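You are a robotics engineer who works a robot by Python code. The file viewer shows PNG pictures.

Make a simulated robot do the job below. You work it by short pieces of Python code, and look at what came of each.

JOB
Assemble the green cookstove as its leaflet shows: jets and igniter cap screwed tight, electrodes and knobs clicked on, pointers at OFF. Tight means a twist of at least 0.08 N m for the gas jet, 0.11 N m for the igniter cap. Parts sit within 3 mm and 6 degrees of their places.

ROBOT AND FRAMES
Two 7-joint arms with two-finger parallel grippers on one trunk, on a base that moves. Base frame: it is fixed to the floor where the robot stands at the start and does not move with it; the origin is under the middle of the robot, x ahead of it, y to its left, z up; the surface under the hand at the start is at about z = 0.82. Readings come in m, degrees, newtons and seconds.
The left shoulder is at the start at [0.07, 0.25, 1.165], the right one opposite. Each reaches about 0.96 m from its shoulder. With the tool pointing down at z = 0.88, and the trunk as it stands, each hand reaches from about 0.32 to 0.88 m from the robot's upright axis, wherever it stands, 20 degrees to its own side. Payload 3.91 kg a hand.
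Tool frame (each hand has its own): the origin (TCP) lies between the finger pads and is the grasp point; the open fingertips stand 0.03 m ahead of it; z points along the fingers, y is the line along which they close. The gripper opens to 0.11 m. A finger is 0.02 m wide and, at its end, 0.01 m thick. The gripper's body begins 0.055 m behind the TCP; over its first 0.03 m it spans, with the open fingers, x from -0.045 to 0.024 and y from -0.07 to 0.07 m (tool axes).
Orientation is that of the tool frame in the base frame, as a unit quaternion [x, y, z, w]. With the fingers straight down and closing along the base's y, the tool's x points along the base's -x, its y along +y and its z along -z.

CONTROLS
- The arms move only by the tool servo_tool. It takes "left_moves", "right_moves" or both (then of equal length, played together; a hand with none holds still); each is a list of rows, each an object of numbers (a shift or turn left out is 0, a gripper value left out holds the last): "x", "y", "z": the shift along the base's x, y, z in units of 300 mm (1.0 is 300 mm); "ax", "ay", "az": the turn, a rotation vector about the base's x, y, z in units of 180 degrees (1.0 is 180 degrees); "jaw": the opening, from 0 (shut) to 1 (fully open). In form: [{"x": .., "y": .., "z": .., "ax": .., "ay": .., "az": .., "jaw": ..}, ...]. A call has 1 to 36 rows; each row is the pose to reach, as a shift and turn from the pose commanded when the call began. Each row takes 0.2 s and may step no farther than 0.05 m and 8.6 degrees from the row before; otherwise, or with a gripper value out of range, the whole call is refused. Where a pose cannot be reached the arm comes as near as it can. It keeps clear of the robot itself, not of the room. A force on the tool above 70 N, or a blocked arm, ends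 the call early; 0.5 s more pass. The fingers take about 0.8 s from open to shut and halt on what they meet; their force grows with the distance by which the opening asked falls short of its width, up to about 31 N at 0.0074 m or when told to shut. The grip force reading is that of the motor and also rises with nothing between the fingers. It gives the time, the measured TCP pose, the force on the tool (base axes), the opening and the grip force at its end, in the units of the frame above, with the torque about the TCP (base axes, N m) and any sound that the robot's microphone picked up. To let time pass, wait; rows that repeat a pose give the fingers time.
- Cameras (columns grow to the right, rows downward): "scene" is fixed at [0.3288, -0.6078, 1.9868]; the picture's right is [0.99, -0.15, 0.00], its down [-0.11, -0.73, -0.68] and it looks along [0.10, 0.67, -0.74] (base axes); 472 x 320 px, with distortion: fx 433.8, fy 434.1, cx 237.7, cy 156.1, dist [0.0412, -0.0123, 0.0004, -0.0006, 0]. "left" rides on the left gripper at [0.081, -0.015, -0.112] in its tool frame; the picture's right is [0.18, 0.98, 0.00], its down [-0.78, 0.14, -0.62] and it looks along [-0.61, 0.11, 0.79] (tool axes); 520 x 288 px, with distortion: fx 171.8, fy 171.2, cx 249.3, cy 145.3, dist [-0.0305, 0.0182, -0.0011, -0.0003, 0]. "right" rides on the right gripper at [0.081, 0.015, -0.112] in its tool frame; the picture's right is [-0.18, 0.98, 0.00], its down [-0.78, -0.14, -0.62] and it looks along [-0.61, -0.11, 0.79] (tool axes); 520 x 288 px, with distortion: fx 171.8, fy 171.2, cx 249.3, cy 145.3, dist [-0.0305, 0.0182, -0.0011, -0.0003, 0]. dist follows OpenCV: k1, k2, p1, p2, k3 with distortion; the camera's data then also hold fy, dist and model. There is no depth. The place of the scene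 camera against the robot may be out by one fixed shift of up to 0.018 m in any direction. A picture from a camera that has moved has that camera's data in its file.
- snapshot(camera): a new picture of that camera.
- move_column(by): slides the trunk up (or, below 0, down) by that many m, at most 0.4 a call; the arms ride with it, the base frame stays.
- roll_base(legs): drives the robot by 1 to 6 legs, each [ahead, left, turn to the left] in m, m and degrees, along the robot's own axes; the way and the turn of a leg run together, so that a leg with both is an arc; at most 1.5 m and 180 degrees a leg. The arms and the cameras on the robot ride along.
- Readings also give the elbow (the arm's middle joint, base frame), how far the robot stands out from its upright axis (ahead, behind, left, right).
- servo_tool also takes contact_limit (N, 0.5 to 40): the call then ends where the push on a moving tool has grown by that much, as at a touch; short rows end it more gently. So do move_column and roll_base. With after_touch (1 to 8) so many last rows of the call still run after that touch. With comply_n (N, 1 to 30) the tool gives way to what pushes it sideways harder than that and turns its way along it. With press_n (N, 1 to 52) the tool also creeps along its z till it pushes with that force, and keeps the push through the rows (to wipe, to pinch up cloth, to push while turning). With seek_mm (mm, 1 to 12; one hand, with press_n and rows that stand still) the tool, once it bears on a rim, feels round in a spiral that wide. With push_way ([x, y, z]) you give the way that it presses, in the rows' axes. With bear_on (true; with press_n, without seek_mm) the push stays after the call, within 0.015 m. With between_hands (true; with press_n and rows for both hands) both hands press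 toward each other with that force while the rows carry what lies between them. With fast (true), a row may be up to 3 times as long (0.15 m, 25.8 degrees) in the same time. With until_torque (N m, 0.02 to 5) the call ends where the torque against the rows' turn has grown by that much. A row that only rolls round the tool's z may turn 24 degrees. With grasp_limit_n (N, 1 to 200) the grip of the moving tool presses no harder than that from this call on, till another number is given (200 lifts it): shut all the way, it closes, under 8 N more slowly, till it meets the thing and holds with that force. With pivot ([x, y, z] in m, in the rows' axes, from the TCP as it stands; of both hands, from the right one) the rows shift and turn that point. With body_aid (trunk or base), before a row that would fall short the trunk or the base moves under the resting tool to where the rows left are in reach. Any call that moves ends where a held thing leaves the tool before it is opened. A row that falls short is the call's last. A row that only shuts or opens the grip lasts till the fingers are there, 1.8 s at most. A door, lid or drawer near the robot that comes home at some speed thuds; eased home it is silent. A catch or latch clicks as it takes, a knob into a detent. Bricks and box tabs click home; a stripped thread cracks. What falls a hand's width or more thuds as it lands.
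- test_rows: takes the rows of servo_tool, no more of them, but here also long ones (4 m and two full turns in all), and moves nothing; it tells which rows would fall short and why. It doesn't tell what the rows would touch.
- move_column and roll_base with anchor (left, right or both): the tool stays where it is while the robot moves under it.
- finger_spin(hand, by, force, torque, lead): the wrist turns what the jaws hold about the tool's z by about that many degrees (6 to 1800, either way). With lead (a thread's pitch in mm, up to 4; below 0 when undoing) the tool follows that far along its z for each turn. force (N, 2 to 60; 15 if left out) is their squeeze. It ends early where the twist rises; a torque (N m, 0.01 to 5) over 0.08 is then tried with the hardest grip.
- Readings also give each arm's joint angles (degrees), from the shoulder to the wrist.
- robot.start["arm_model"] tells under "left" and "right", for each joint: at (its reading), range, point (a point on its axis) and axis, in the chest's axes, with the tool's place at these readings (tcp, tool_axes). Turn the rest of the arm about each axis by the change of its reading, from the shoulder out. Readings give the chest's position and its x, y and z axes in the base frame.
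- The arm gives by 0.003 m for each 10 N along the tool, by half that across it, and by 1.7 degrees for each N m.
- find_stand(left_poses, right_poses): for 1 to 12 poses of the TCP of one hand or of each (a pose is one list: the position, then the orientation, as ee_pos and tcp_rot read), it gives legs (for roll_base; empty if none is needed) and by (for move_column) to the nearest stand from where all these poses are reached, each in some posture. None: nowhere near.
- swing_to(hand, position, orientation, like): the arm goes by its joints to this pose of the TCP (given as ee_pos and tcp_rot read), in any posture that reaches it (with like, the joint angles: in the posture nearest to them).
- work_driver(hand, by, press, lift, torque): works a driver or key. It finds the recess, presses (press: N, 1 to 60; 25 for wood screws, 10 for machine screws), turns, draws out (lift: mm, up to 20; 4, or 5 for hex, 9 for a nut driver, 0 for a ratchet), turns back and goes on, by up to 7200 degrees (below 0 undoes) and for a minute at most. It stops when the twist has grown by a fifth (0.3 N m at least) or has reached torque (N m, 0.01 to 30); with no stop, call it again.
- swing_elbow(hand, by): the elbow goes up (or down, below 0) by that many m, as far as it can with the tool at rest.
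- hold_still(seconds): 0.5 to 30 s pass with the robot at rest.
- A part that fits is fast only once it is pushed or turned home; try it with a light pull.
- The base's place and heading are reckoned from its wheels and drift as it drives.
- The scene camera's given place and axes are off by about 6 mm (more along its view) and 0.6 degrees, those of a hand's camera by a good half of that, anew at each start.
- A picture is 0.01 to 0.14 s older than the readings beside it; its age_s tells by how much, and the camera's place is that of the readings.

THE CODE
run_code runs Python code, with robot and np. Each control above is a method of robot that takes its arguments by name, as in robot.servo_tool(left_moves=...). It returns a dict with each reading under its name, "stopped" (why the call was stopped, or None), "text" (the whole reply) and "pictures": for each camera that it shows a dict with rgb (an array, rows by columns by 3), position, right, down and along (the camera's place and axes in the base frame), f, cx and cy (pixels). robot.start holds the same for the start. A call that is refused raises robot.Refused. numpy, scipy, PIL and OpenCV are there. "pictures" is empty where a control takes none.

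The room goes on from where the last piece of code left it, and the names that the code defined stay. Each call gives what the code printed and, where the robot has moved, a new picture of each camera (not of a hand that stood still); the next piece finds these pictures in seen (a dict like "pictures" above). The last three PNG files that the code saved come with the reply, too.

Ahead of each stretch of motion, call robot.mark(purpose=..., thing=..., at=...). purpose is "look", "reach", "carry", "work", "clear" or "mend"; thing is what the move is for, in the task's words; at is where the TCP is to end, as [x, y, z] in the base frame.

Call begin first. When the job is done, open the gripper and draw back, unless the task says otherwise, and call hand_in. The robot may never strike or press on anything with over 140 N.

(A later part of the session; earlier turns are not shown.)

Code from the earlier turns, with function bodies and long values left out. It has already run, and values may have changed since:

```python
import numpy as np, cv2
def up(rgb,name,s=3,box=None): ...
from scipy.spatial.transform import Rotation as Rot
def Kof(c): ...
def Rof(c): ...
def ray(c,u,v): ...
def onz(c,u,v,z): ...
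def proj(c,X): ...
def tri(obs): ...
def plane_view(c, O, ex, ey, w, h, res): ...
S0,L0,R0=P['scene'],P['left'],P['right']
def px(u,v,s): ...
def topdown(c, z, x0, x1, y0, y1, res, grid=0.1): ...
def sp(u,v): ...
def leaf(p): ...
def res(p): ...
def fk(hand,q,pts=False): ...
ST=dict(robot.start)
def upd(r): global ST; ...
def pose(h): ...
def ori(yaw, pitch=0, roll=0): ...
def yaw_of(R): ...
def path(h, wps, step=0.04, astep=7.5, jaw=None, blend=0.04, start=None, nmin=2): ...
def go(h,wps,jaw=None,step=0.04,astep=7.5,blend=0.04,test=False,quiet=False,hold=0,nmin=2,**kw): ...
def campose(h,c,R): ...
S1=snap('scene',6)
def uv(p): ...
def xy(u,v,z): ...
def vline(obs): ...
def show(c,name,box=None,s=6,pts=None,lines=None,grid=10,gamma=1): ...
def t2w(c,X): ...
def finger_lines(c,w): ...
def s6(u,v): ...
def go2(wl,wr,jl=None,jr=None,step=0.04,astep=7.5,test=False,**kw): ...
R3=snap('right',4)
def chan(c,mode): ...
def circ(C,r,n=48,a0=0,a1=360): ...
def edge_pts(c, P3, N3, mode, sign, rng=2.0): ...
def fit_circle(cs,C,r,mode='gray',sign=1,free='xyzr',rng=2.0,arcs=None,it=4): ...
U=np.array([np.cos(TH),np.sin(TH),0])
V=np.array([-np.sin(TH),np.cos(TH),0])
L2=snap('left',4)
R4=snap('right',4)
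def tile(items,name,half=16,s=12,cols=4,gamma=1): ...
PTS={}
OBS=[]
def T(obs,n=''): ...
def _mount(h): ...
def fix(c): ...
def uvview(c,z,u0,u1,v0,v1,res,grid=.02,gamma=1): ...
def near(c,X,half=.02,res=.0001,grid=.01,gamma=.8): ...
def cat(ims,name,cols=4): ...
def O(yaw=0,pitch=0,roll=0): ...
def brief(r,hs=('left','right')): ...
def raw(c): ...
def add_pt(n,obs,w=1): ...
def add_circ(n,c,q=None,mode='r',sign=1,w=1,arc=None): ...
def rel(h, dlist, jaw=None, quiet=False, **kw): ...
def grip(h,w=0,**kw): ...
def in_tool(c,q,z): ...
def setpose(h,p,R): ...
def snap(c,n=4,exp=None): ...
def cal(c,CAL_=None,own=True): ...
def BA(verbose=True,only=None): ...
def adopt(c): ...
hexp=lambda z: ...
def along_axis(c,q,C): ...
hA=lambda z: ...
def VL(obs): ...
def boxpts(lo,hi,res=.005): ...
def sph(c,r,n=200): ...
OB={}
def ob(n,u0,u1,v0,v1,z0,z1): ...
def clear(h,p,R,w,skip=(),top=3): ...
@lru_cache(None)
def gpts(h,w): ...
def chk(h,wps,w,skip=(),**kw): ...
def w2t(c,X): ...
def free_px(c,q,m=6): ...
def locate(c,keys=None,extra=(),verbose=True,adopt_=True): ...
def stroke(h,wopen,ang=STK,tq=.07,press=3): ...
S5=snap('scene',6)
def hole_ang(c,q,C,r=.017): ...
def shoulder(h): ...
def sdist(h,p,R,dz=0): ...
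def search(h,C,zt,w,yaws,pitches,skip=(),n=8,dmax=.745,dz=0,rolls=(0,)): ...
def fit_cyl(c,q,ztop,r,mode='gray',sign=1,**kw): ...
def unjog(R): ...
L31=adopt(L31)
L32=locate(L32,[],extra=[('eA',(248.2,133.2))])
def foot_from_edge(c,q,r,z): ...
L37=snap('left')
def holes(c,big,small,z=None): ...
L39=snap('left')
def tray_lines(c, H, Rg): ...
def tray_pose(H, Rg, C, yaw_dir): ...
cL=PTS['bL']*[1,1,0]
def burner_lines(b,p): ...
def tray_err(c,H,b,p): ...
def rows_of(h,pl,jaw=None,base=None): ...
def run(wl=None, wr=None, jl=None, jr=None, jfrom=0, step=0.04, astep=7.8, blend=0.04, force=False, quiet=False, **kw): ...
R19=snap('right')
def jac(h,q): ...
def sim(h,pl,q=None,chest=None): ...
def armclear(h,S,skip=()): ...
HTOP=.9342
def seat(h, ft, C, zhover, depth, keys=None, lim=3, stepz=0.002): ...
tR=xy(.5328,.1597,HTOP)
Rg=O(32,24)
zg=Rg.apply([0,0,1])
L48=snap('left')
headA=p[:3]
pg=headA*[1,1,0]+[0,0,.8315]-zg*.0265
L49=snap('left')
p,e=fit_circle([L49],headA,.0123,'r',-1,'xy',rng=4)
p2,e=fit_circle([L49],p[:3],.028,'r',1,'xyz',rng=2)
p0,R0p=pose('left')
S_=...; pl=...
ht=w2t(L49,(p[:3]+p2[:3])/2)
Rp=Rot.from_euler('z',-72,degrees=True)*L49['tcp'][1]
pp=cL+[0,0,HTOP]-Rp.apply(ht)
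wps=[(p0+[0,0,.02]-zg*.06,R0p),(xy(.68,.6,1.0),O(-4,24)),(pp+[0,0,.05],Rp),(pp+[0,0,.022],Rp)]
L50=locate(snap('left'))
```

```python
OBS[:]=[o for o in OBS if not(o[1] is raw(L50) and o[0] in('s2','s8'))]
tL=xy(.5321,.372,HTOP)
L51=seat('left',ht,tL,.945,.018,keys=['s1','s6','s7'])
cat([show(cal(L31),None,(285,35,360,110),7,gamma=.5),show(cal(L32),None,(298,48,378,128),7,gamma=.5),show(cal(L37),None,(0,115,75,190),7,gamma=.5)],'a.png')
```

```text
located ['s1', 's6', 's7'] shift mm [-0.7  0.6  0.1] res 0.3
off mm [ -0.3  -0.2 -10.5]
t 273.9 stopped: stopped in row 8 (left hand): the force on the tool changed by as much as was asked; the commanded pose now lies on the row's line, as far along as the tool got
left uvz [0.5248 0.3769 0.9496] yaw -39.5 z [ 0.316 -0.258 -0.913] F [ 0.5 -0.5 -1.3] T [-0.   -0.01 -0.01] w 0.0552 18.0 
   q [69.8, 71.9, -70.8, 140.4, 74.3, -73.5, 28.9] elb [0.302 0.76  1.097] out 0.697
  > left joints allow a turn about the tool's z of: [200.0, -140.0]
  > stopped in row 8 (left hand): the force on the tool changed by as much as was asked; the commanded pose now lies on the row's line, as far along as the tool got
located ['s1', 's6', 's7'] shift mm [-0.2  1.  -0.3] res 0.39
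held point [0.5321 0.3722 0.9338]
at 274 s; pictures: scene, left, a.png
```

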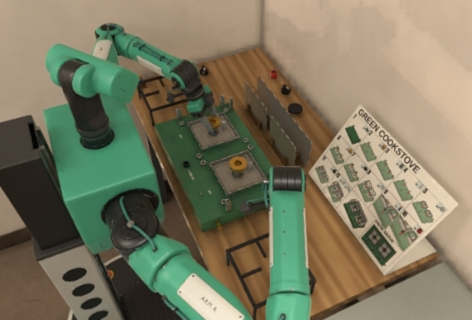

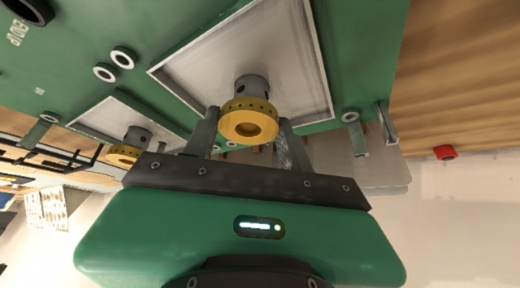

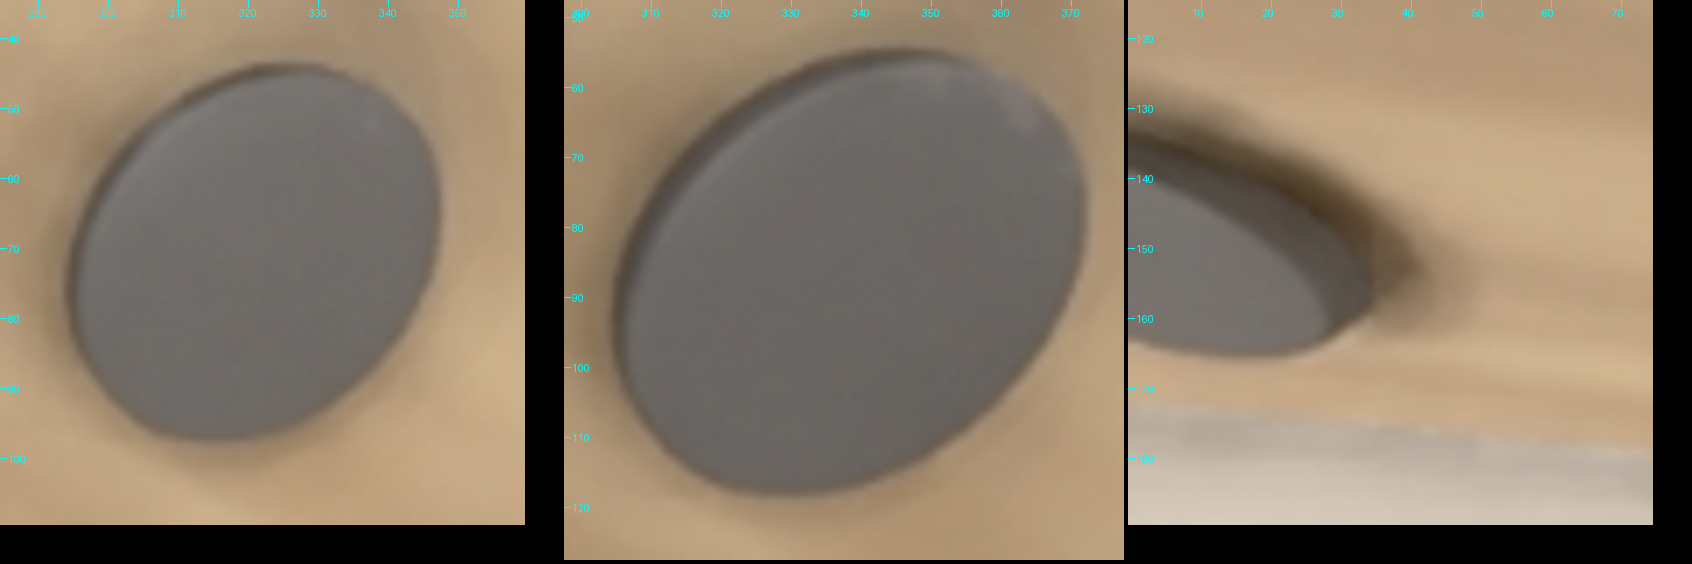

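```python
ob('headL',.503,.561,.343,.401,.918,.935)
BA(only=['capA','bL','bR','s1','s2','s3','s4','s5','s6','s7','s8','kL','kR','bat'])
capA=PTS['capA'].copy();pg=capA*[1,1,0]+[0,0,.8525];Rg=O(-10)
p0,R0p=pose('left')
wps=[(p0+[0,0,.055],R0p),(xy(.585,.56,.995),O(-15,6)),(pg+[0,0,.11],Rg),(pg+[0,0,.045],Rg)]
pl=chk('left',wps,.076,skip=('headL','tubeL'));S_=sim('left',pl+[(pg,Rg)]);print(S_[-1][0].round(0),uv(S_[-1][1][3]),armclear('left',S_),clear('left',pg,Rg,.076,('capA',)))
robot.mark(purpose='clear',thing='burner head',at=(p0+[0,0,.055]).tolist())
r=grip('left',.076,quiet=True)
robot.mark(purpose='reach',thing='burner cap',at=pg.tolist())
r=run(wps)
L52=snap('left')
p,e=fit_circle([L52],capA,.0302,'rb',-1,'xyr',arcs=[(-100,90)],rng=4);print(uv(p[:3]),p[3],e)
show(L52,'l.png',(195,55,305,165),9,lines=[circ(p[:3],p[3],40,0,359.9)],gamma=.6)
```

```text
rms px 0.10117149474670784
left [ 2.3  0.6 -4.1 -2.4 -2.5 -2. ]
right [-1.9  1.2  0.7 -3.9  0.9 -8.6]
scene [ 10.9  -6.3 -12.7  -3.5   6.7   0.9]
odo [ 1.6 -0.   1. ]
last poses [[-0.3, 0.4, -0.4], [-0.5, -0.1, 0.2], [-0.4, 0.3, 0.2], [0.1, 0.6, -0.2]]
capA [0.5976 0.6353 0.8296] 0.3
bL [0.5323 0.372  0.885 ] 0.9
bR [0.5331 0.1599 0.885 ] 0.3
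s1 [0.6202 0.4601 0.8851] 0.3
s2 [0.6204 0.2842 0.8853] 0.2
s3 [0.6205 0.2482 0.8852] 0.2
s4 [0.6209 0.0721 0.885 ] 0.2
s5 [0.4442 0.4597 0.8852] 0.4
s6 [0.4449 0.2837 0.8852] 0.2
s7 [0.4449 0.2475 0.8852] 0.2
s8 [0.4453 0.0719 0.8852] 0.1
kL [0.3902 0.4033 0.8891] 0.1
kR [0.3909 0.1278 0.8887] 0.0
bat [0.3916 0.2659 0.89  ] 0.2
11 rows; min clearance [(0.0252, 'tips', 'elL', 0), (0.0354, 'fing', 'grateA', 10), (0.0357, 'fing', 'grateA', 9)]
[ 66.  78. -76. 103.  83. -81.  15.] [0.2575 0.7699 1.1022] [(0.02, 'elbow', 'wallL', 7), (0.02, 'elbow', 'wallL', 8)] [(0.0229, 'rail', 'grateA'), (0.0307, 'body', 'grateA'), (0.0354, 'fing', 'grateA')]
t 277.1 stopped: None
left uvz [0.5968 0.6344 0.8952] yaw -10.1 z [-0.002  0.    -1.   ] F [ 0.6 -0.1  0. ] T [ 0.    0.01 -0.03] w 0.0761 0.0 
   q [68.5, 79.5, -73.2, 105.3, 85.0, -86.8, 15.2] elb [0.25  0.773 1.11 ] out 0.712
  > left joints allow a turn about the tool's z of: [180.0, -150.0]
[0.5973 0.6347 0.8296] 0.02922105348296072 0.09
at 277 s; pictures: scene, left, l.png
```

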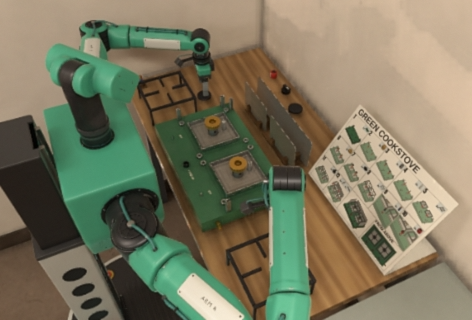

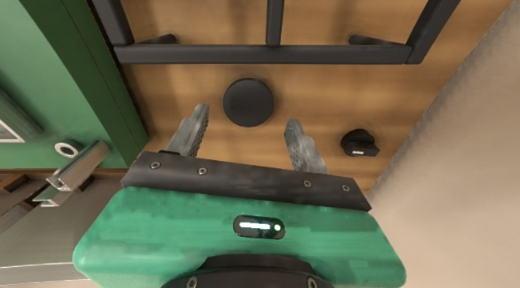

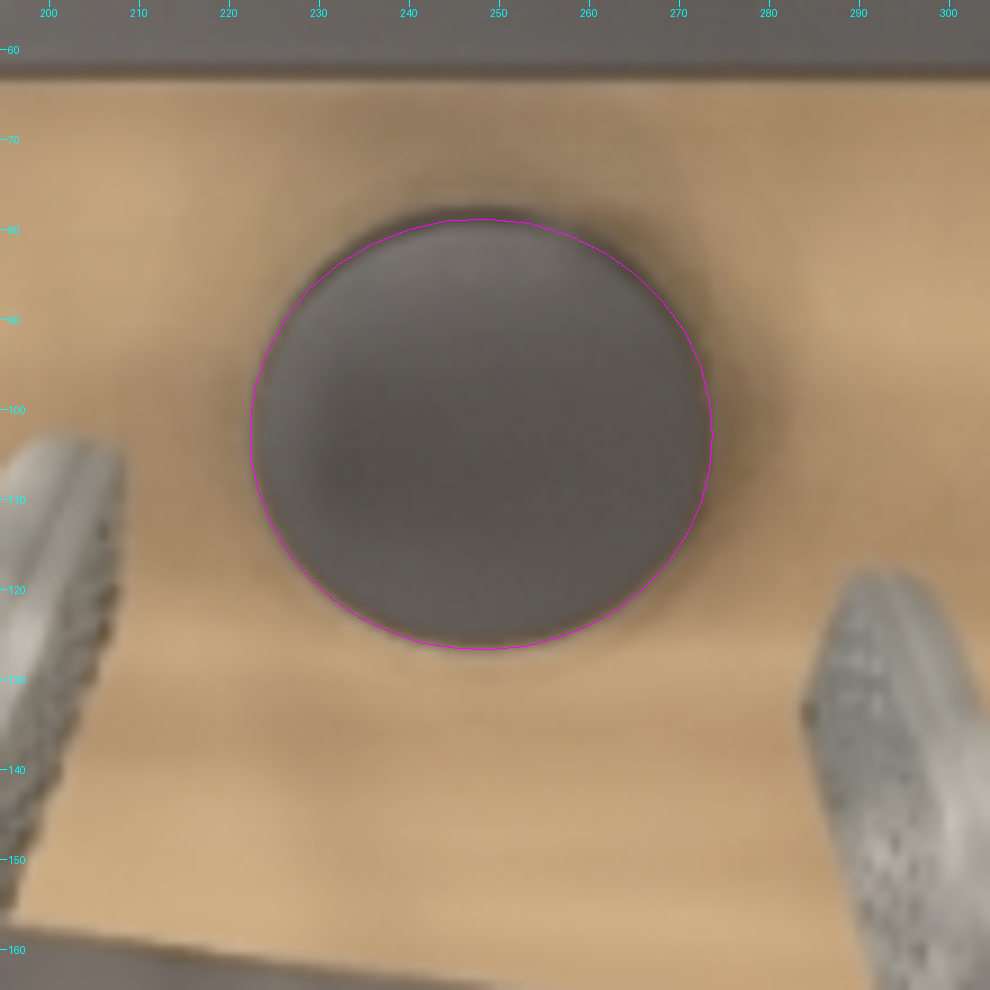

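```python
pg=p[:3]*[1,1,0]+[0,0,.853]
r=run([(pg,Rg)],step=.018,quiet=True)
r=grip('left',0,grasp_limit_n=18)
L53=snap('left')
p,e=fit_circle([L53],p[:3],.0293,'rb',-1,'xyr',arcs=[(-65,45)],rng=4);print(uv(p[:3]),p[3],e)
p,e=fit_circle([L53],capA,.0293,'rb',-1,'xy',arcs=[(-65,45)],rng=4);print(uv(p[:3]),p[3],e,w2t(L53,p[:3]))
show(L53,'l.png',(195,75,305,165),9,lines=[circ(p[:3],p[3],40,0,359.9),circ(p[:3]-[0,0,.006],p[3],40,0,359.9)],gamma=.6)
```

```text
t 279.3 stopped: None
left uvz [0.5979 0.6344 0.8535] yaw -10.1 z [ 0.003 -0.003 -1.   ] F [-0.4  0.1  0.7] T [0.01 0.02 0.02] w 0.0574 17.6 
   q [64.5, 78.7, -74.7, 104.1, 82.8, -81.5, 15.1] elb [0.256 0.773 1.102] out 0.71
  > left joints allow a turn about the tool's z of: [180.0, -150.0]
[0.5992 0.6348 0.8296] 0.028665378985408406 0.07
[0.5985 0.6351 0.8296] 0.0293 0.1 [-0.0005  0.0002  0.0242]
at 279 s; pictures: scene, left, l.png
```

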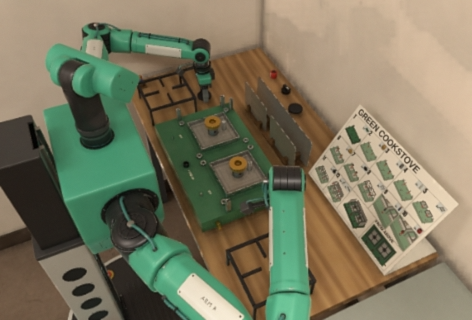

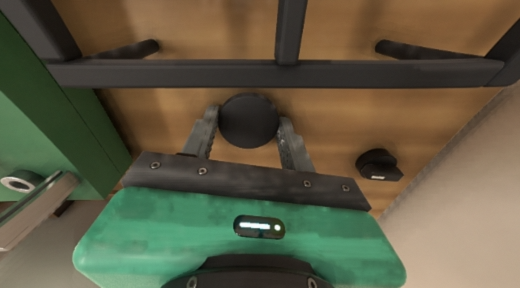

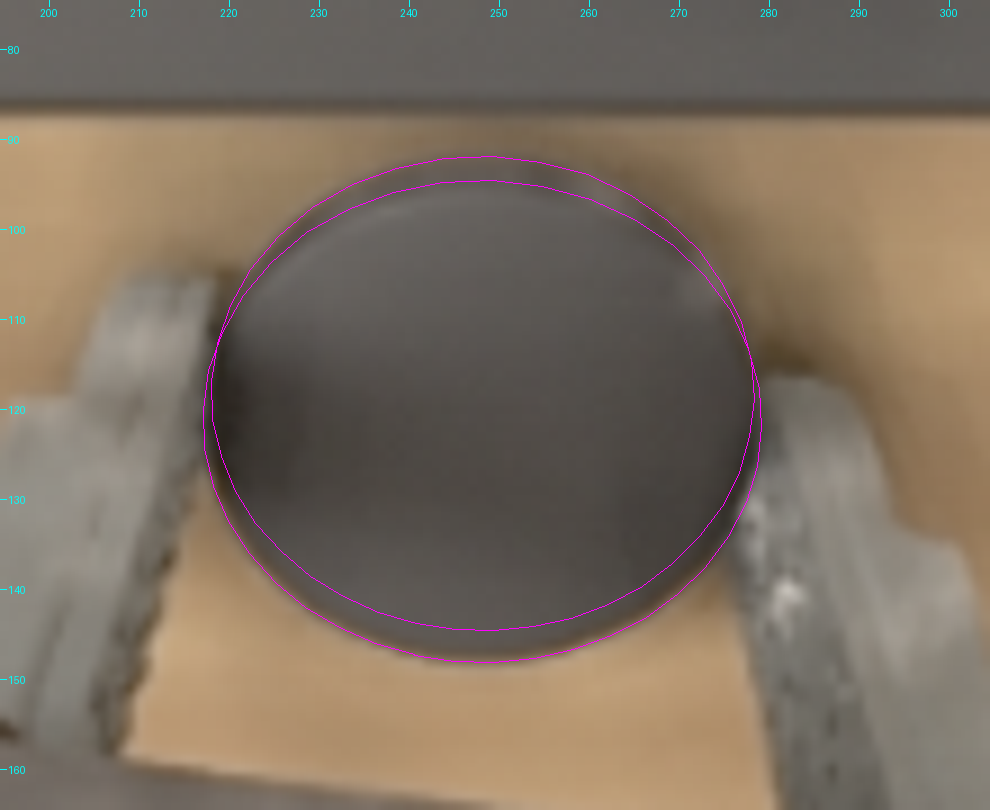

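```python
ct=np.array([-.0008,.0001,.0242]);Rp=O(-10);CTOP=.940
pp=tL*[1,1,0]+[0,0,CTOP]-Rp.apply(ct);p0,R0p=pose('left')
wps=[(p0+[0,0,.145],R0p),(pp+[0,0,.045]+V*.03,Rp),(pp+[0,0,.022],Rp)]
del OB['capA']
pl=chk('left',wps,.058)
robot.mark(purpose='carry',thing='burner cap',at=pp.tolist())
r=run(wps,blend=.035)
L54=locate(snap('left'));print(uv(t2w(L54,ct)))
show(L54,'l.png',(195,55,305,165),9,lines=[circ(t2w(L54,ct),.029,40,0,359.9),circ(tL,.028,40,0,359.9)],gamma=.7)
```

```text
12 rows; min clearance [(0.0182, 'tips', 'headL', 11), (0.0288, 'tips', 'headL', 10), (0.0347, 'rail', 'grateA', 0)]
t 282.8 stopped: None
left uvz [0.5318 0.3725 0.9864] yaw -10.1 z [ 0.003 -0.003 -1.   ] F [ 1.1  1.1 -0.1] T [ 0.01 -0.01 -0.06] w 0.0572 17.3 
   q [79.1, 57.3, -70.3, 129.9, 91.9, -101.6, 61.6] elb [0.396 0.71  1.103] out 0.652
  > left joints allow a turn about the tool's z of: [230.0, -110.0]
located ['s4'] shift mm [-0.5  0.  -0.4] res 0.18
[0.532  0.3725 0.9617]
at 283 s; pictures: scene, left, l.png
```

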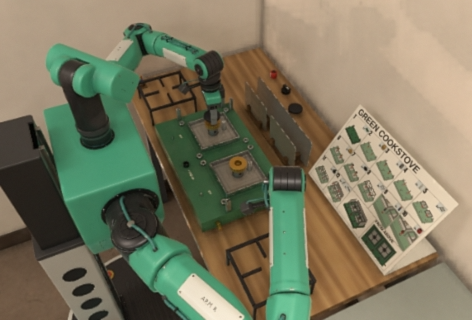

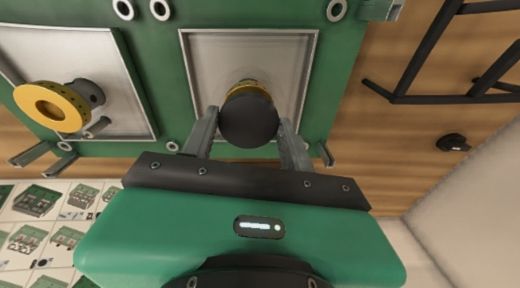

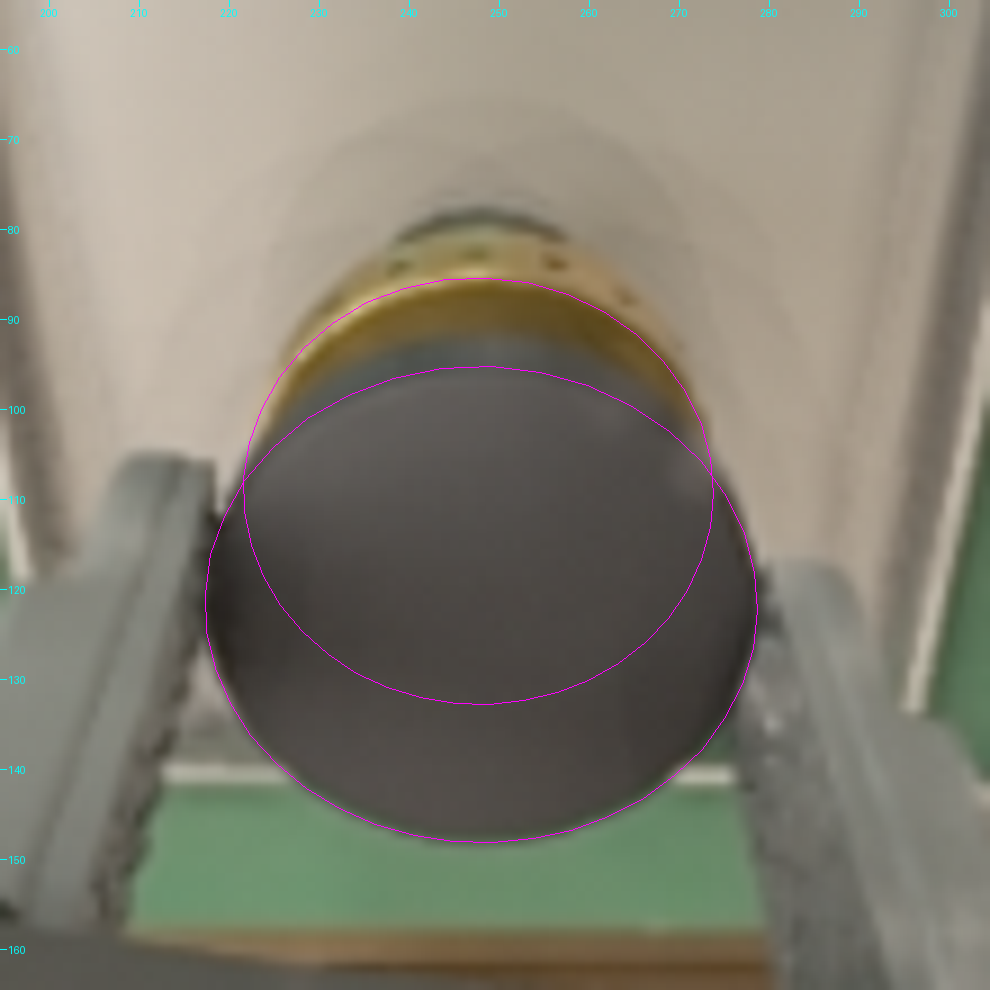

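```python
_fp=free_px
def free_px(c,q,m=6): return _fp(c,(q[0],max(q[1],m+2.01) if q[1]>=4 else q[1]),m)
L55=seat('left',ct,tL*[1,1,0]+[0,0,CTOP],.950,.016,keys=['s5','s6','s7'])
show(L55,'l.png',(195,55,305,165),9,lines=[circ(t2w(L55,ct),.029,40,0,359.9),circ(tL-[0,0,.015],.028,40,0,359.9)],gamma=.7)
X=T([(L39,(77,127)),(S1,s6(992,408)),(R0,px(1395,292,3))],'cap B rough')
p,e=fit_circle([cal(S1),cal(S5)],xy(.897,.405,.8296),.029,'rb',-1,'xy',arcs=[(-10,190)]*2,rng=2);print(uv(p[:3]),e);capB=p[:3]
```

```text
located ['s5', 's6', 's7'] shift mm [-0.2 -0.2  0.6] res 0.24
off mm [ -0.9   0.  -10. ]
t 285.6 stopped: stopped in row 8 (left hand): the force on the tool changed by as much as was asked; the commanded pose now lies on the row's line, as far along as the tool got
left uvz [0.5302 0.3726 0.9643] yaw -10.1 z [ 0.003 -0.003 -1.   ] F [ 0.6 -0.3  0.1] T [-0.01 -0.03 -0.03] w 0.0572 17.1 
   q [76.7, 57.5, -71.5, 130.2, 88.9, -99.9, 61.2] elb [0.39  0.714 1.089] out 0.652
  > left joints allow a turn about the tool's z of: [230.0, -110.0]
  > stopped in row 8 (left hand): the force on the tool changed by as much as was asked; the commanded pose now lies on the row's line, as far along as the tool got
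located ['s5', 's6', 's7'] shift mm [ 0.5 -0.4  0.1] res 0.21
held point [0.5322 0.3717 0.9402]
cap B rough [0.8921 0.4074 0.8337] [0.0074, 0.0018, 0.0058]
[0.8966 0.4126 0.8296] 0.23
at 286 s; pictures: scene, left, l.png
```

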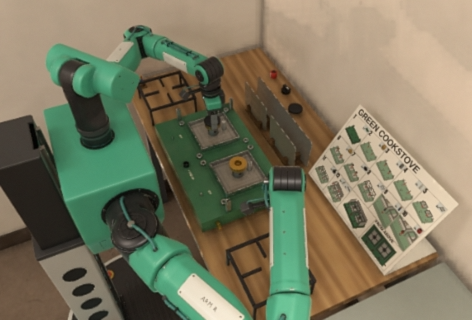

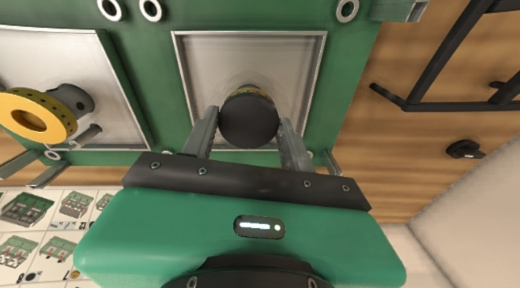

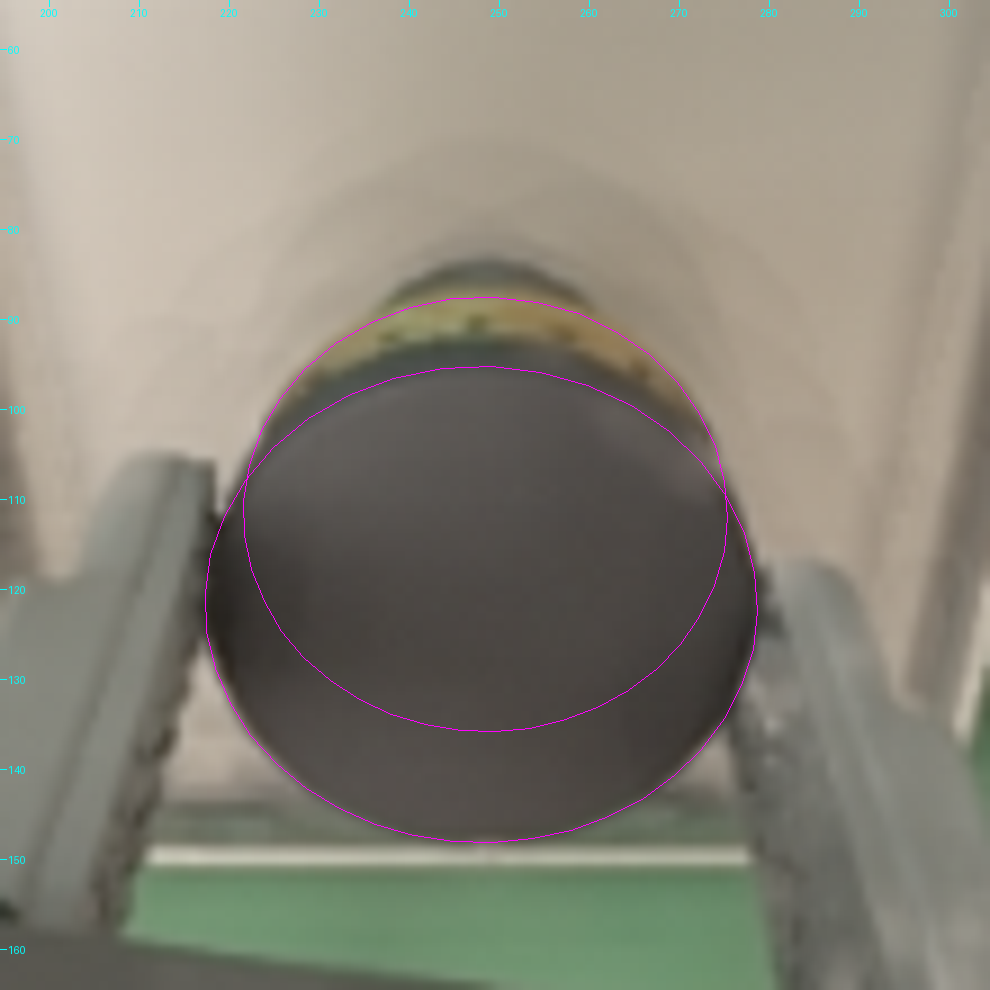

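```python
ob('headL',.502,.562,.342,.402,.918,.941);ob('capB',.867,.927,.383,.443,.8,.83)
search('left',capB*[1,1,0]+[0,0,.8265],.0265,.074,range(-110,-29,10),(0,4,8,12),('capB',),n=6,dmax=.75)
search('left',capB*[1,1,0]+[0,0,.8265],.0265,.074,range(40,121,10),(0,4,8,12),('capB',),n=4,dmax=.75)
```

```text
(0.0162, -70, 12, 0, np.float64(0.727), [(0.0162, 'fing', 'wallB'), (0.0163, 'rail', 'wallB'), (0.0182, 'body', 'wallB')])
(0.015, -80, 12, 0, np.float64(0.734), [(0.015, 'fing', 'wallB'), (0.015, 'rail', 'wallB'), (0.0165, 'body', 'wallB')])
(0.0143, -70, 8, 0, np.float64(0.73), [(0.0143, 'rail', 'wallB'), (0.0158, 'body', 'wallB'), (0.0158, 'fing', 'wallB')])
(0.014, -80, 8, 0, np.float64(0.735), [(0.014, 'rail', 'wallB'), (0.0148, 'fing', 'wallB'), (0.0153, 'body', 'wallB')])
(0.0133, -60, 4, 0, np.float64(0.732), [(0.0133, 'rail', 'wallB'), (0.0143, 'body', 'wallB'), (0.0177, 'fing', 'wallB')])
(0.013, -80, 4, 0, np.float64(0.737), [(0.013, 'rail', 'wallB'), (0.0132, 'wrist', 'wallB'), (0.0141, 'body', 'wallB')])
(0.0197, 50, 8, 0, np.float64(0.719), [(0.0197, 'rail', 'wallB'), (0.0207, 'cam', 'back'), (0.0215, 'body', 'wallB')])
(0.019, 60, 12, 0, np.float64(0.716), [(0.019, 'fing', 'wallB'), (0.0191, 'rail', 'wallB'), (0.0214, 'body', 'wallB')])
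(0.0163, 40, 4, 0, np.float64(0.727), [(0.0163, 'cam', 'back'), (0.0191, 'box', 'wallB'), (0.0203, 'rail', 'wallB')])
(0.0162, 60, 8, 0, np.float64(0.723), [(0.0162, 'rail', 'wallB'), (0.0178, 'body', 'wallB'), (0.0183, 'fing', 'wallB')])
at 286 s; pictures: none, as the robot has not moved
```

```python
Rg=O(52,8);zg=Rg.apply([0,0,1]);pg=capB*[1,1,0]+[0,0,.8265]-zg*.0272
p0,R0p=pose('left')
wps=[(p0+[0,0,.05],R0p),(xy(.78,.40,1.02),O(40,8)),(pg+[0,0,.16],Rg),(pg+[0,0,.06],Rg)]
pl=chk('left',wps,.074,skip=('headL','tubeL'));S_=sim('left',pl+[(pg,Rg)]);print(S_[-1][0].round(0),uv(S_[-1][1][3]),armclear('left',S_))
robot.mark(purpose='clear',thing='burner cap',at=(p0+[0,0,.05]).tolist())
r=grip('left',.074,quiet=True)
robot.mark(purpose='reach',thing='burner cap',at=pg.tolist())
r=run(wps)
L56=snap('left')
p,e=fit_circle([L56],capB,.029,'rb',-1,'xy',arcs=[(-30,150)],rng=6);print(uv(p[:3]),p[3],e)
show(L56,'l.png',s=3,grid=20,lines=[circ(p[:3],p[3],40,0,359.9)],gamma=.7)
```

```text
15 rows; min clearance [(0.019, 'rail', 'wallB', 12), (0.019, 'rail', 'wallB', 13), (0.019, 'rail', 'wallB', 14)]
[ 78.  23. -78.  48.  69. -86.  77.] [0.5326 0.5215 1.0623] [(0.049, 'fore', 'back', 15), (0.054, 'fore', 'sideL', 15)]
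t 289.7 stopped: None
left uvz [0.8955 0.4103 0.9129] yaw 52.0 z [ 0.08   0.108 -0.991] F [-0.2  0.3 -0.1] T [ 0.02  0.04 -0.01] w 0.0741 0.0 
   q [80.5, 24.3, -75.0, 51.4, 68.6, -91.4, 77.3] elb [0.532 0.529 1.088] out 0.475
  > left joints allow a turn about the tool's z of: [250.0, -100.0]
[0.898  0.4127 0.8296] 0.029 0.1
at 290 s; pictures: scene, left, l.png
```

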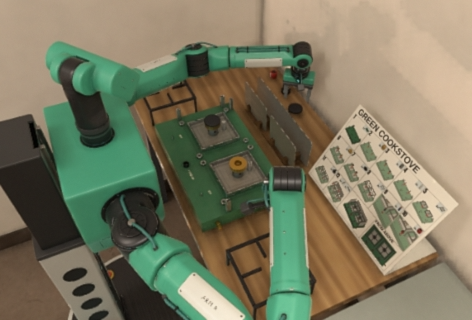

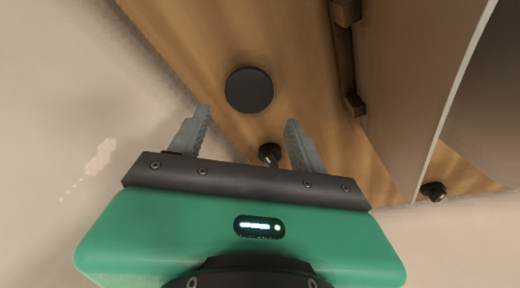

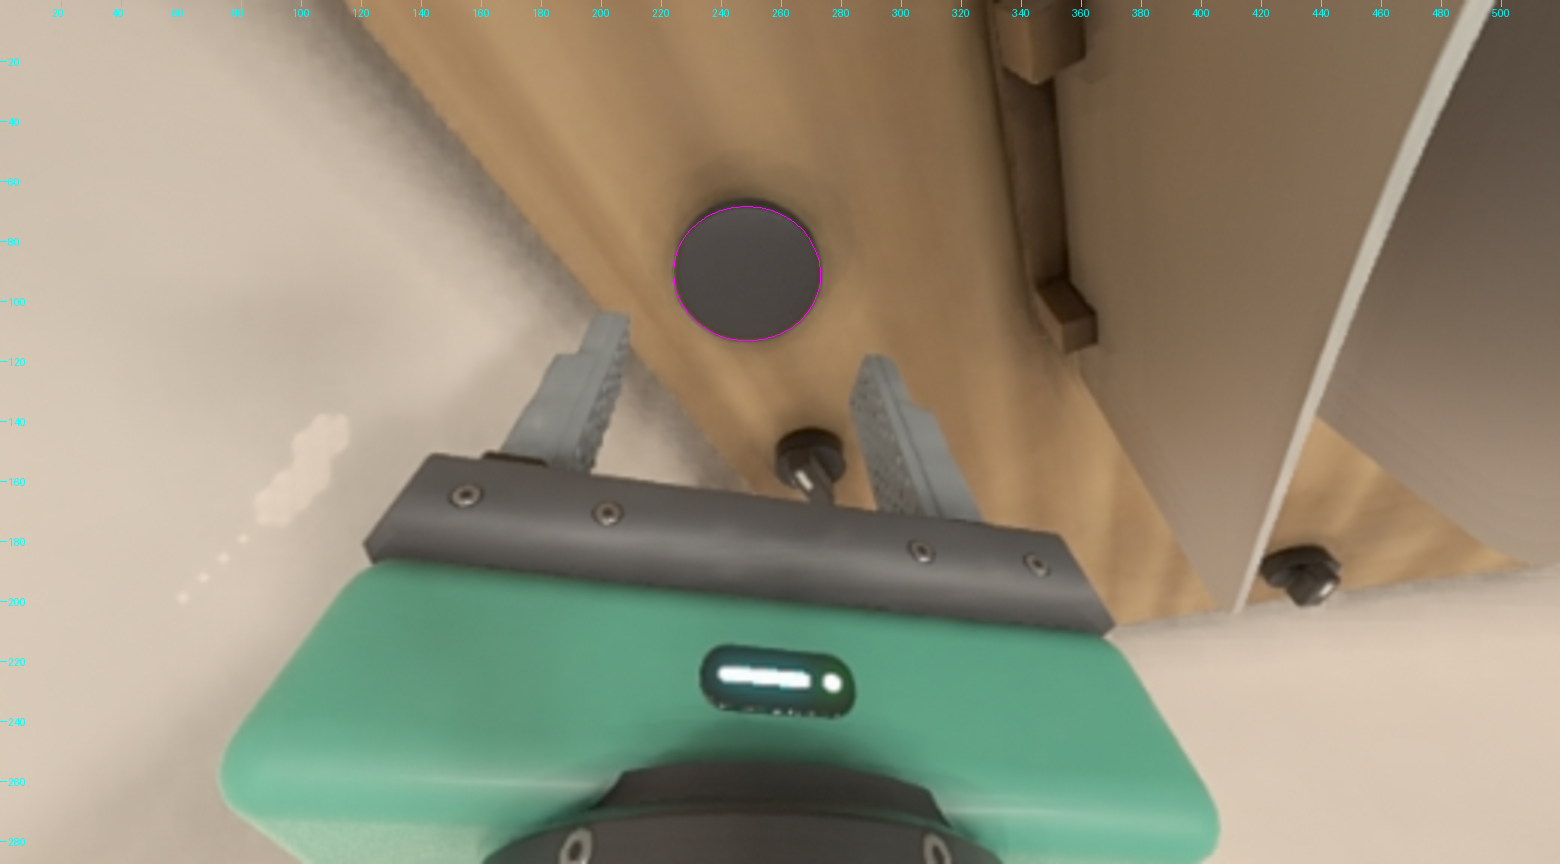

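```python
capB=p[:3];pg=capB*[1,1,0]+[0,0,.8265]-zg*.0272
r=run([(pg+[0,0,.025],Rg)],step=.02,quiet=True)
r=run([(pg,Rg)],step=.005,contact_limit=4,quiet=True);print(r['stopped'])
r=grip('left',0,grasp_limit_n=18)
L57=snap('left')
p,e=fit_circle([L57],capB,.029,'rb',-1,'xy',arcs=[(0,105)],rng=4);ct=w2t(L57,p[:3]);print(uv(p[:3]),p[3],e,ct)
show(L57,'l.png',(195,75,305,165),9,lines=[circ(p[:3],p[3],40,0,359.9),circ(p[:3]-[0,0,.006],p[3],40,0,359.9)],gamma=.6)
```

```text
None
t 293.4 stopped: None
left uvz [0.8957 0.409  0.8538] yaw 52.2 z [ 0.087  0.117 -0.989] F [-0.3 -0.2  0.4] T [-0.03  0.01  0.01] w 0.0573 16.9 
   q [76.1, 23.3, -75.1, 49.6, 66.2, -86.8, 77.1] elb [0.53  0.527 1.058] out 0.469
  > left joints allow a turn about the tool's z of: [250.0, -100.0]
[0.8981 0.4131 0.8296] 0.029 0.11 [-0.001   0.0002  0.025 ]
at 293 s; pictures: scene, left, l.png
```

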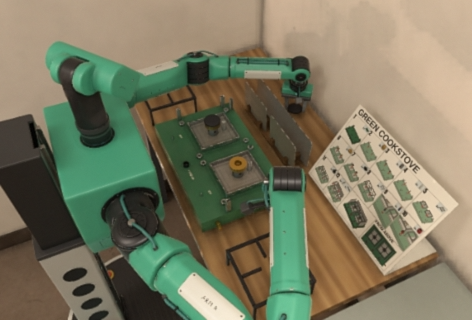

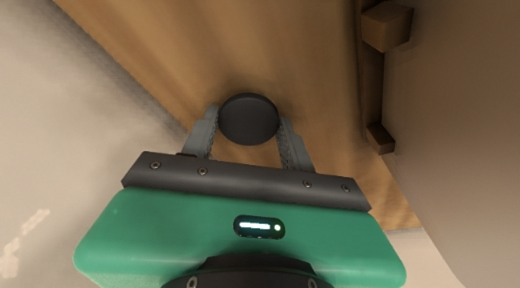

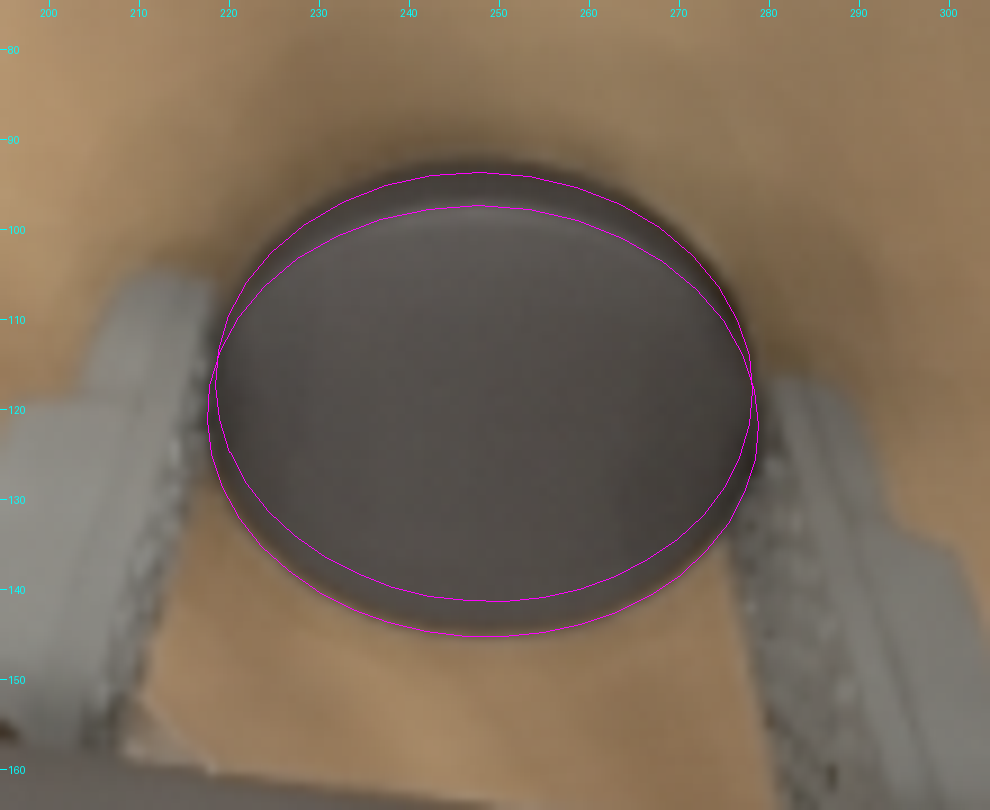

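```python
del OB['capB']
Rp=Rot.from_euler('z',-52,degrees=True)*L57['tcp'][1]
pp=tR*[1,1,0]+[0,0,CTOP]-Rp.apply(ct);p0,R0p=pose('left')
wps=[(p0+[0,0,.16],R0p),(xy(.68,.26,1.015),O(20,8)),(pp+[0,0,.045]+U*.02,Rp),(pp+[0,0,.022],Rp)]
pl=chk('left',wps,.058,blend=.03);S_=sim('left',pl+[(pp,Rp)]);print(S_[-1][0].round(0),uv(S_[-1][1][3]),armclear('left',S_))
assert armclear('left',S_)[0][0]>.015
robot.mark(purpose='carry',thing='burner cap',at=pp.tolist())
r=run(wps,blend=.03)
L58=seat('left',ct,tR*[1,1,0]+[0,0,CTOP],.950,.016,keys=['s6','s7','s8','s2','s3'])
show(L58,'l.png',(195,55,305,165),9,lines=[circ(t2w(L58,ct),.029,40,0,359.9),circ(tR-[0,0,.015],.028,40,0,359.9)],gamma=.7)
```

```text
17 rows; min clearance [(0.0174, 'tips', 'headR', 16), (0.0178, 'rail', 'wallB', 0), (0.0178, 'rail', 'wallB', 1)]
[  77.   23.  -76.  123.   76. -105.   96.] [0.5328 0.5175 1.0652] [(0.068, 'fore', 'back', 0), (0.07, 'fore', 'sideL', 0)]
t 297.3 stopped: None
left uvz [0.5264 0.1607 0.9866] yaw 0.2 z [ 0.142 -0.003 -0.99 ] F [ 0.2 -0.4 -0.9] T [ 0.01 -0.01 -0.01] w 0.0571 17.0 
   q [85.9, 23.3, -80.1, 123.7, 83.0, -100.2, 98.9] elb [0.541 0.524 1.119] out 0.458
  > left joints allow a turn about the tool's z of: [270.0, -70.0]
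located ['s6', 's7'] shift mm [-0.4 -0.6 -0.3] res 0.15
off mm [-0.3  0.7 -9.8]
t 299.2 stopped: stopped in row 3 (left hand): the force on the tool changed by as much as was asked; the commanded pose now lies on the row's line, as far along as the tool got
left uvz [0.5276 0.1595 0.9709] yaw 0.2 z [ 0.143 -0.001 -0.99 ] F [-0.1  0.  -0.7] T [ 0.01  0.02 -0.03] w 0.0571 17.9 
   q [84.4, 23.6, -82.2, 123.7, 80.5, -98.7, 98.6] elb [0.538 0.528 1.112] out 0.458
  > left joints allow a turn about the tool's z of: [270.0, -70.0]
  > stopped in row 3 (left hand): the force on the tool changed by as much as was asked; the commanded pose now lies on the row's line, as far along as the tool got
located ['s6', 's7'] shift mm [ 0.3 -0.2  0.1] res 0.18
held point [0.5327 0.1598 0.946 ]
at 299 s; pictures: scene, left, l.png
```

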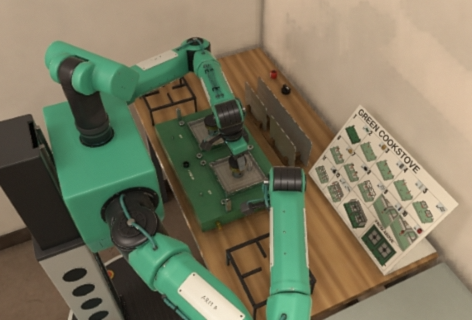

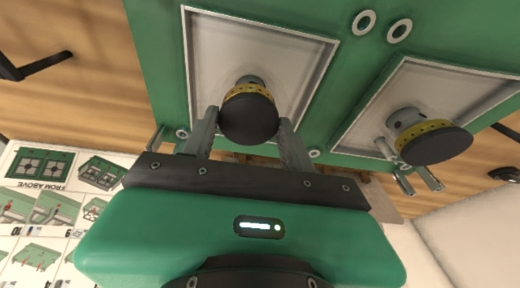

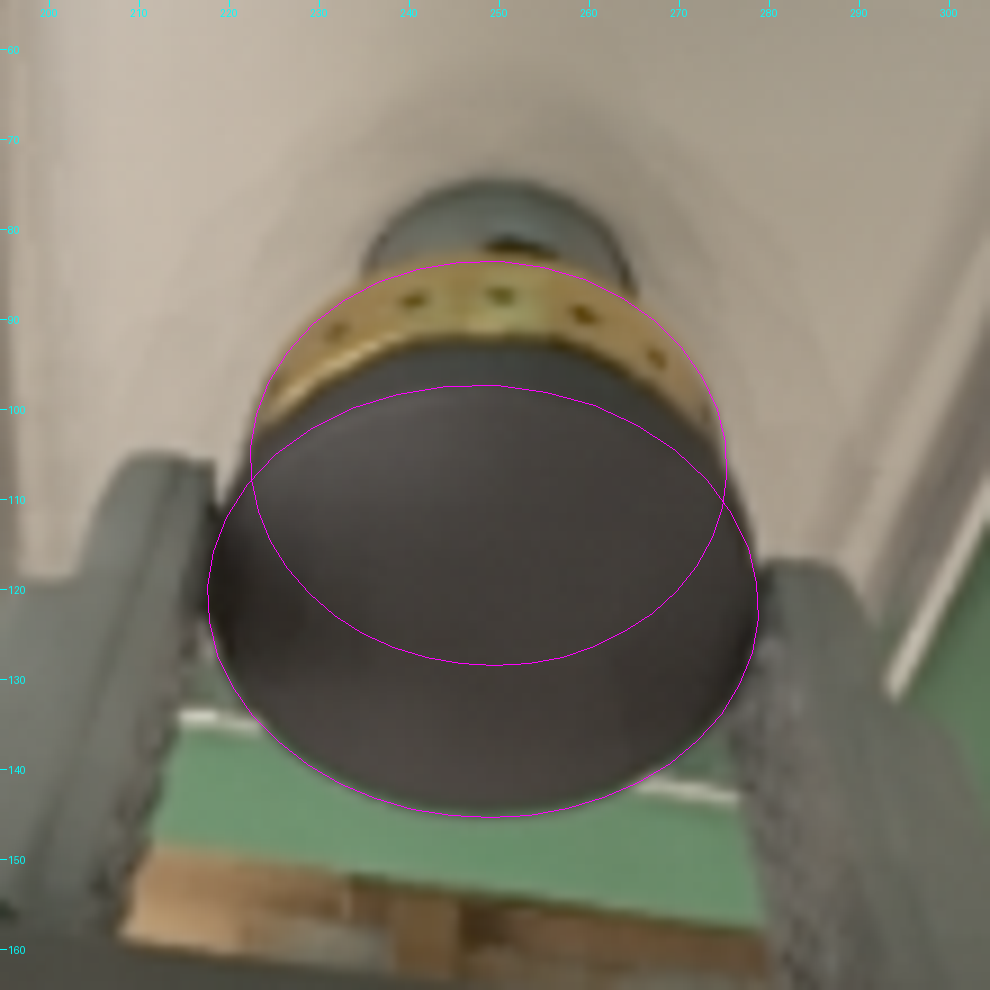

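```python
for c in (L54,L55,L50):
    c=cal(c)
    p,e=fit_circle([c],tR,.0122,'r',-1,'xy',rng=2.5);p2,e2=fit_circle([c],tR,.028,'rb',1,'xy',arcs=[(-150,0)],rng=2.5);print(uv(p[:3]),e,uv(p2[:3]),e2)
p,e=fit_circle([L58],tR-[0,0,.015],.028,'rb',1,'xy',arcs=[(140,250)],rng=2.5);print('head foot now',uv(p[:3]),e)
p,e=fit_circle([cal(L55)],tL-[0,0,.015],.028,'rb',1,'xy',arcs=[(130,240)],rng=2.5);print('left head foot',uv(p[:3]),e,'cap',uv(t2w(cal(L55),[-.0008,.0001,.0242])))
print('cap',uv(t2w(L58,ct)))
r=upd(robot.hold_still(seconds=.5));print(uv(ST['left_force']))
```

```text
[0.5324 0.159  0.9342] 0.11 [0.5327 0.1591 0.9342] 0.05
[0.5333 0.1584 0.9342] 0.13 [0.5335 0.1585 0.9342] 0.03
[0.5328 0.1578 0.9342] 0.24 [0.5329 0.1592 0.9342] 0.15
head foot now [0.532  0.159  0.9192] 0.15
left head foot [0.5314 0.3719 0.9192] 0.07 cap [0.5322 0.3717 0.9402]
cap [0.5327 0.1598 0.946 ]
[ 0.3315 -0.3002 -0.5   ]
at 300 s; pictures: scene
```

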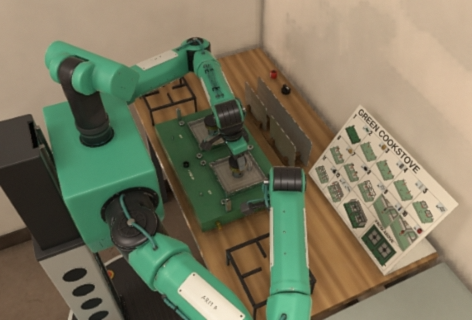

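```python
r=rel('left',[(-.0002,-.0011,.0005)]*2+[(-.0002,-.0011,-.002*i) for i in range(1,6)],contact_limit=3)
L59=locate(snap('left'),['s6','s7']);print(uv(t2w(L59,ct)))
```

```text
t 301.8 stopped: stopped in row 7 (left hand): the force on the tool changed by as much as was asked; the commanded pose now lies on the row's line, as far along as the tool got
left uvz [0.5288 0.1576 0.9636] yaw 0.2 z [ 0.143  0.001 -0.99 ] F [1.  0.1 0.3] T [ 0.04  0.02 -0.03] w 0.0571 16.9 
   q [83.9, 23.4, -82.7, 123.4, 79.6, -98.4, 98.6] elb [0.538 0.527 1.108] out 0.457
  > left joints allow a turn about the tool's z of: [270.0, -70.0]
  > stopped in row 7 (left hand): the force on the tool changed by as much as was asked; the commanded pose now lies on the row's line, as far along as the tool got
located ['s6', 's7'] shift mm [ 0.  -0.2  0. ] res 0.15
[0.5335 0.1582 0.9396]
at 302 s; pictures: scene, left
```

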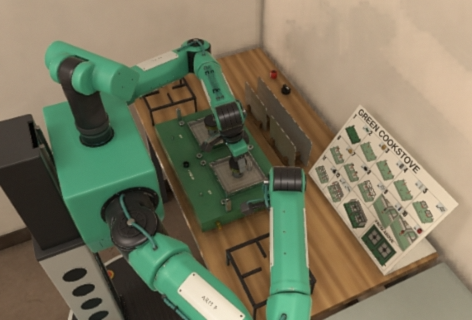

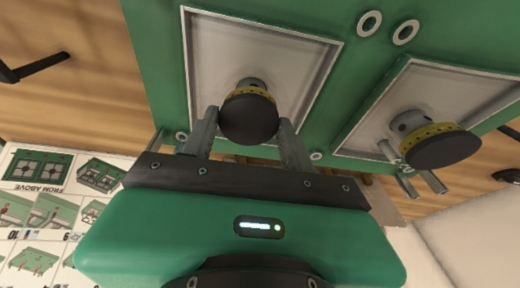

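```python
ob('headR',.503,.563,.129,.189,.918,.941)
T([(R19,(193.5,128.5)),(R4,(183.5,86.3)),(R0,px(497,310,3))],'grate B back right top corner')
T([(R19,(300.5,113.5)),(R4,(293.5,68)),(R0,px(703,207,3))],'grate B back left top corner')
cat([uvview(R19,.902,.34,.56,-.305,-.085,.0003,.02,.7),uvview(R3,.902,.34,.56,-.305,-.085,.0003,.02,.7)],'a.png')
cat([uvview(L2,.902,.34,.56,.54,.76,.0003,.02,.7),uvview(S5,.902,.32,.56,.54,.84,.0004,.02,.7)],'b.png')
show(cal(L53),'c.png',s=3,grid=20,gamma=.6)
```

```text
grate B back right top corner [ 0.564  -0.278   0.8923] [0.0007, 0.0006, 0.0013]
grate B back left top corner [ 0.564  -0.094   0.8994] [0.0014, 0.0009, 0.0005]
at 302 s; pictures: a.png, b.png, c.png
```

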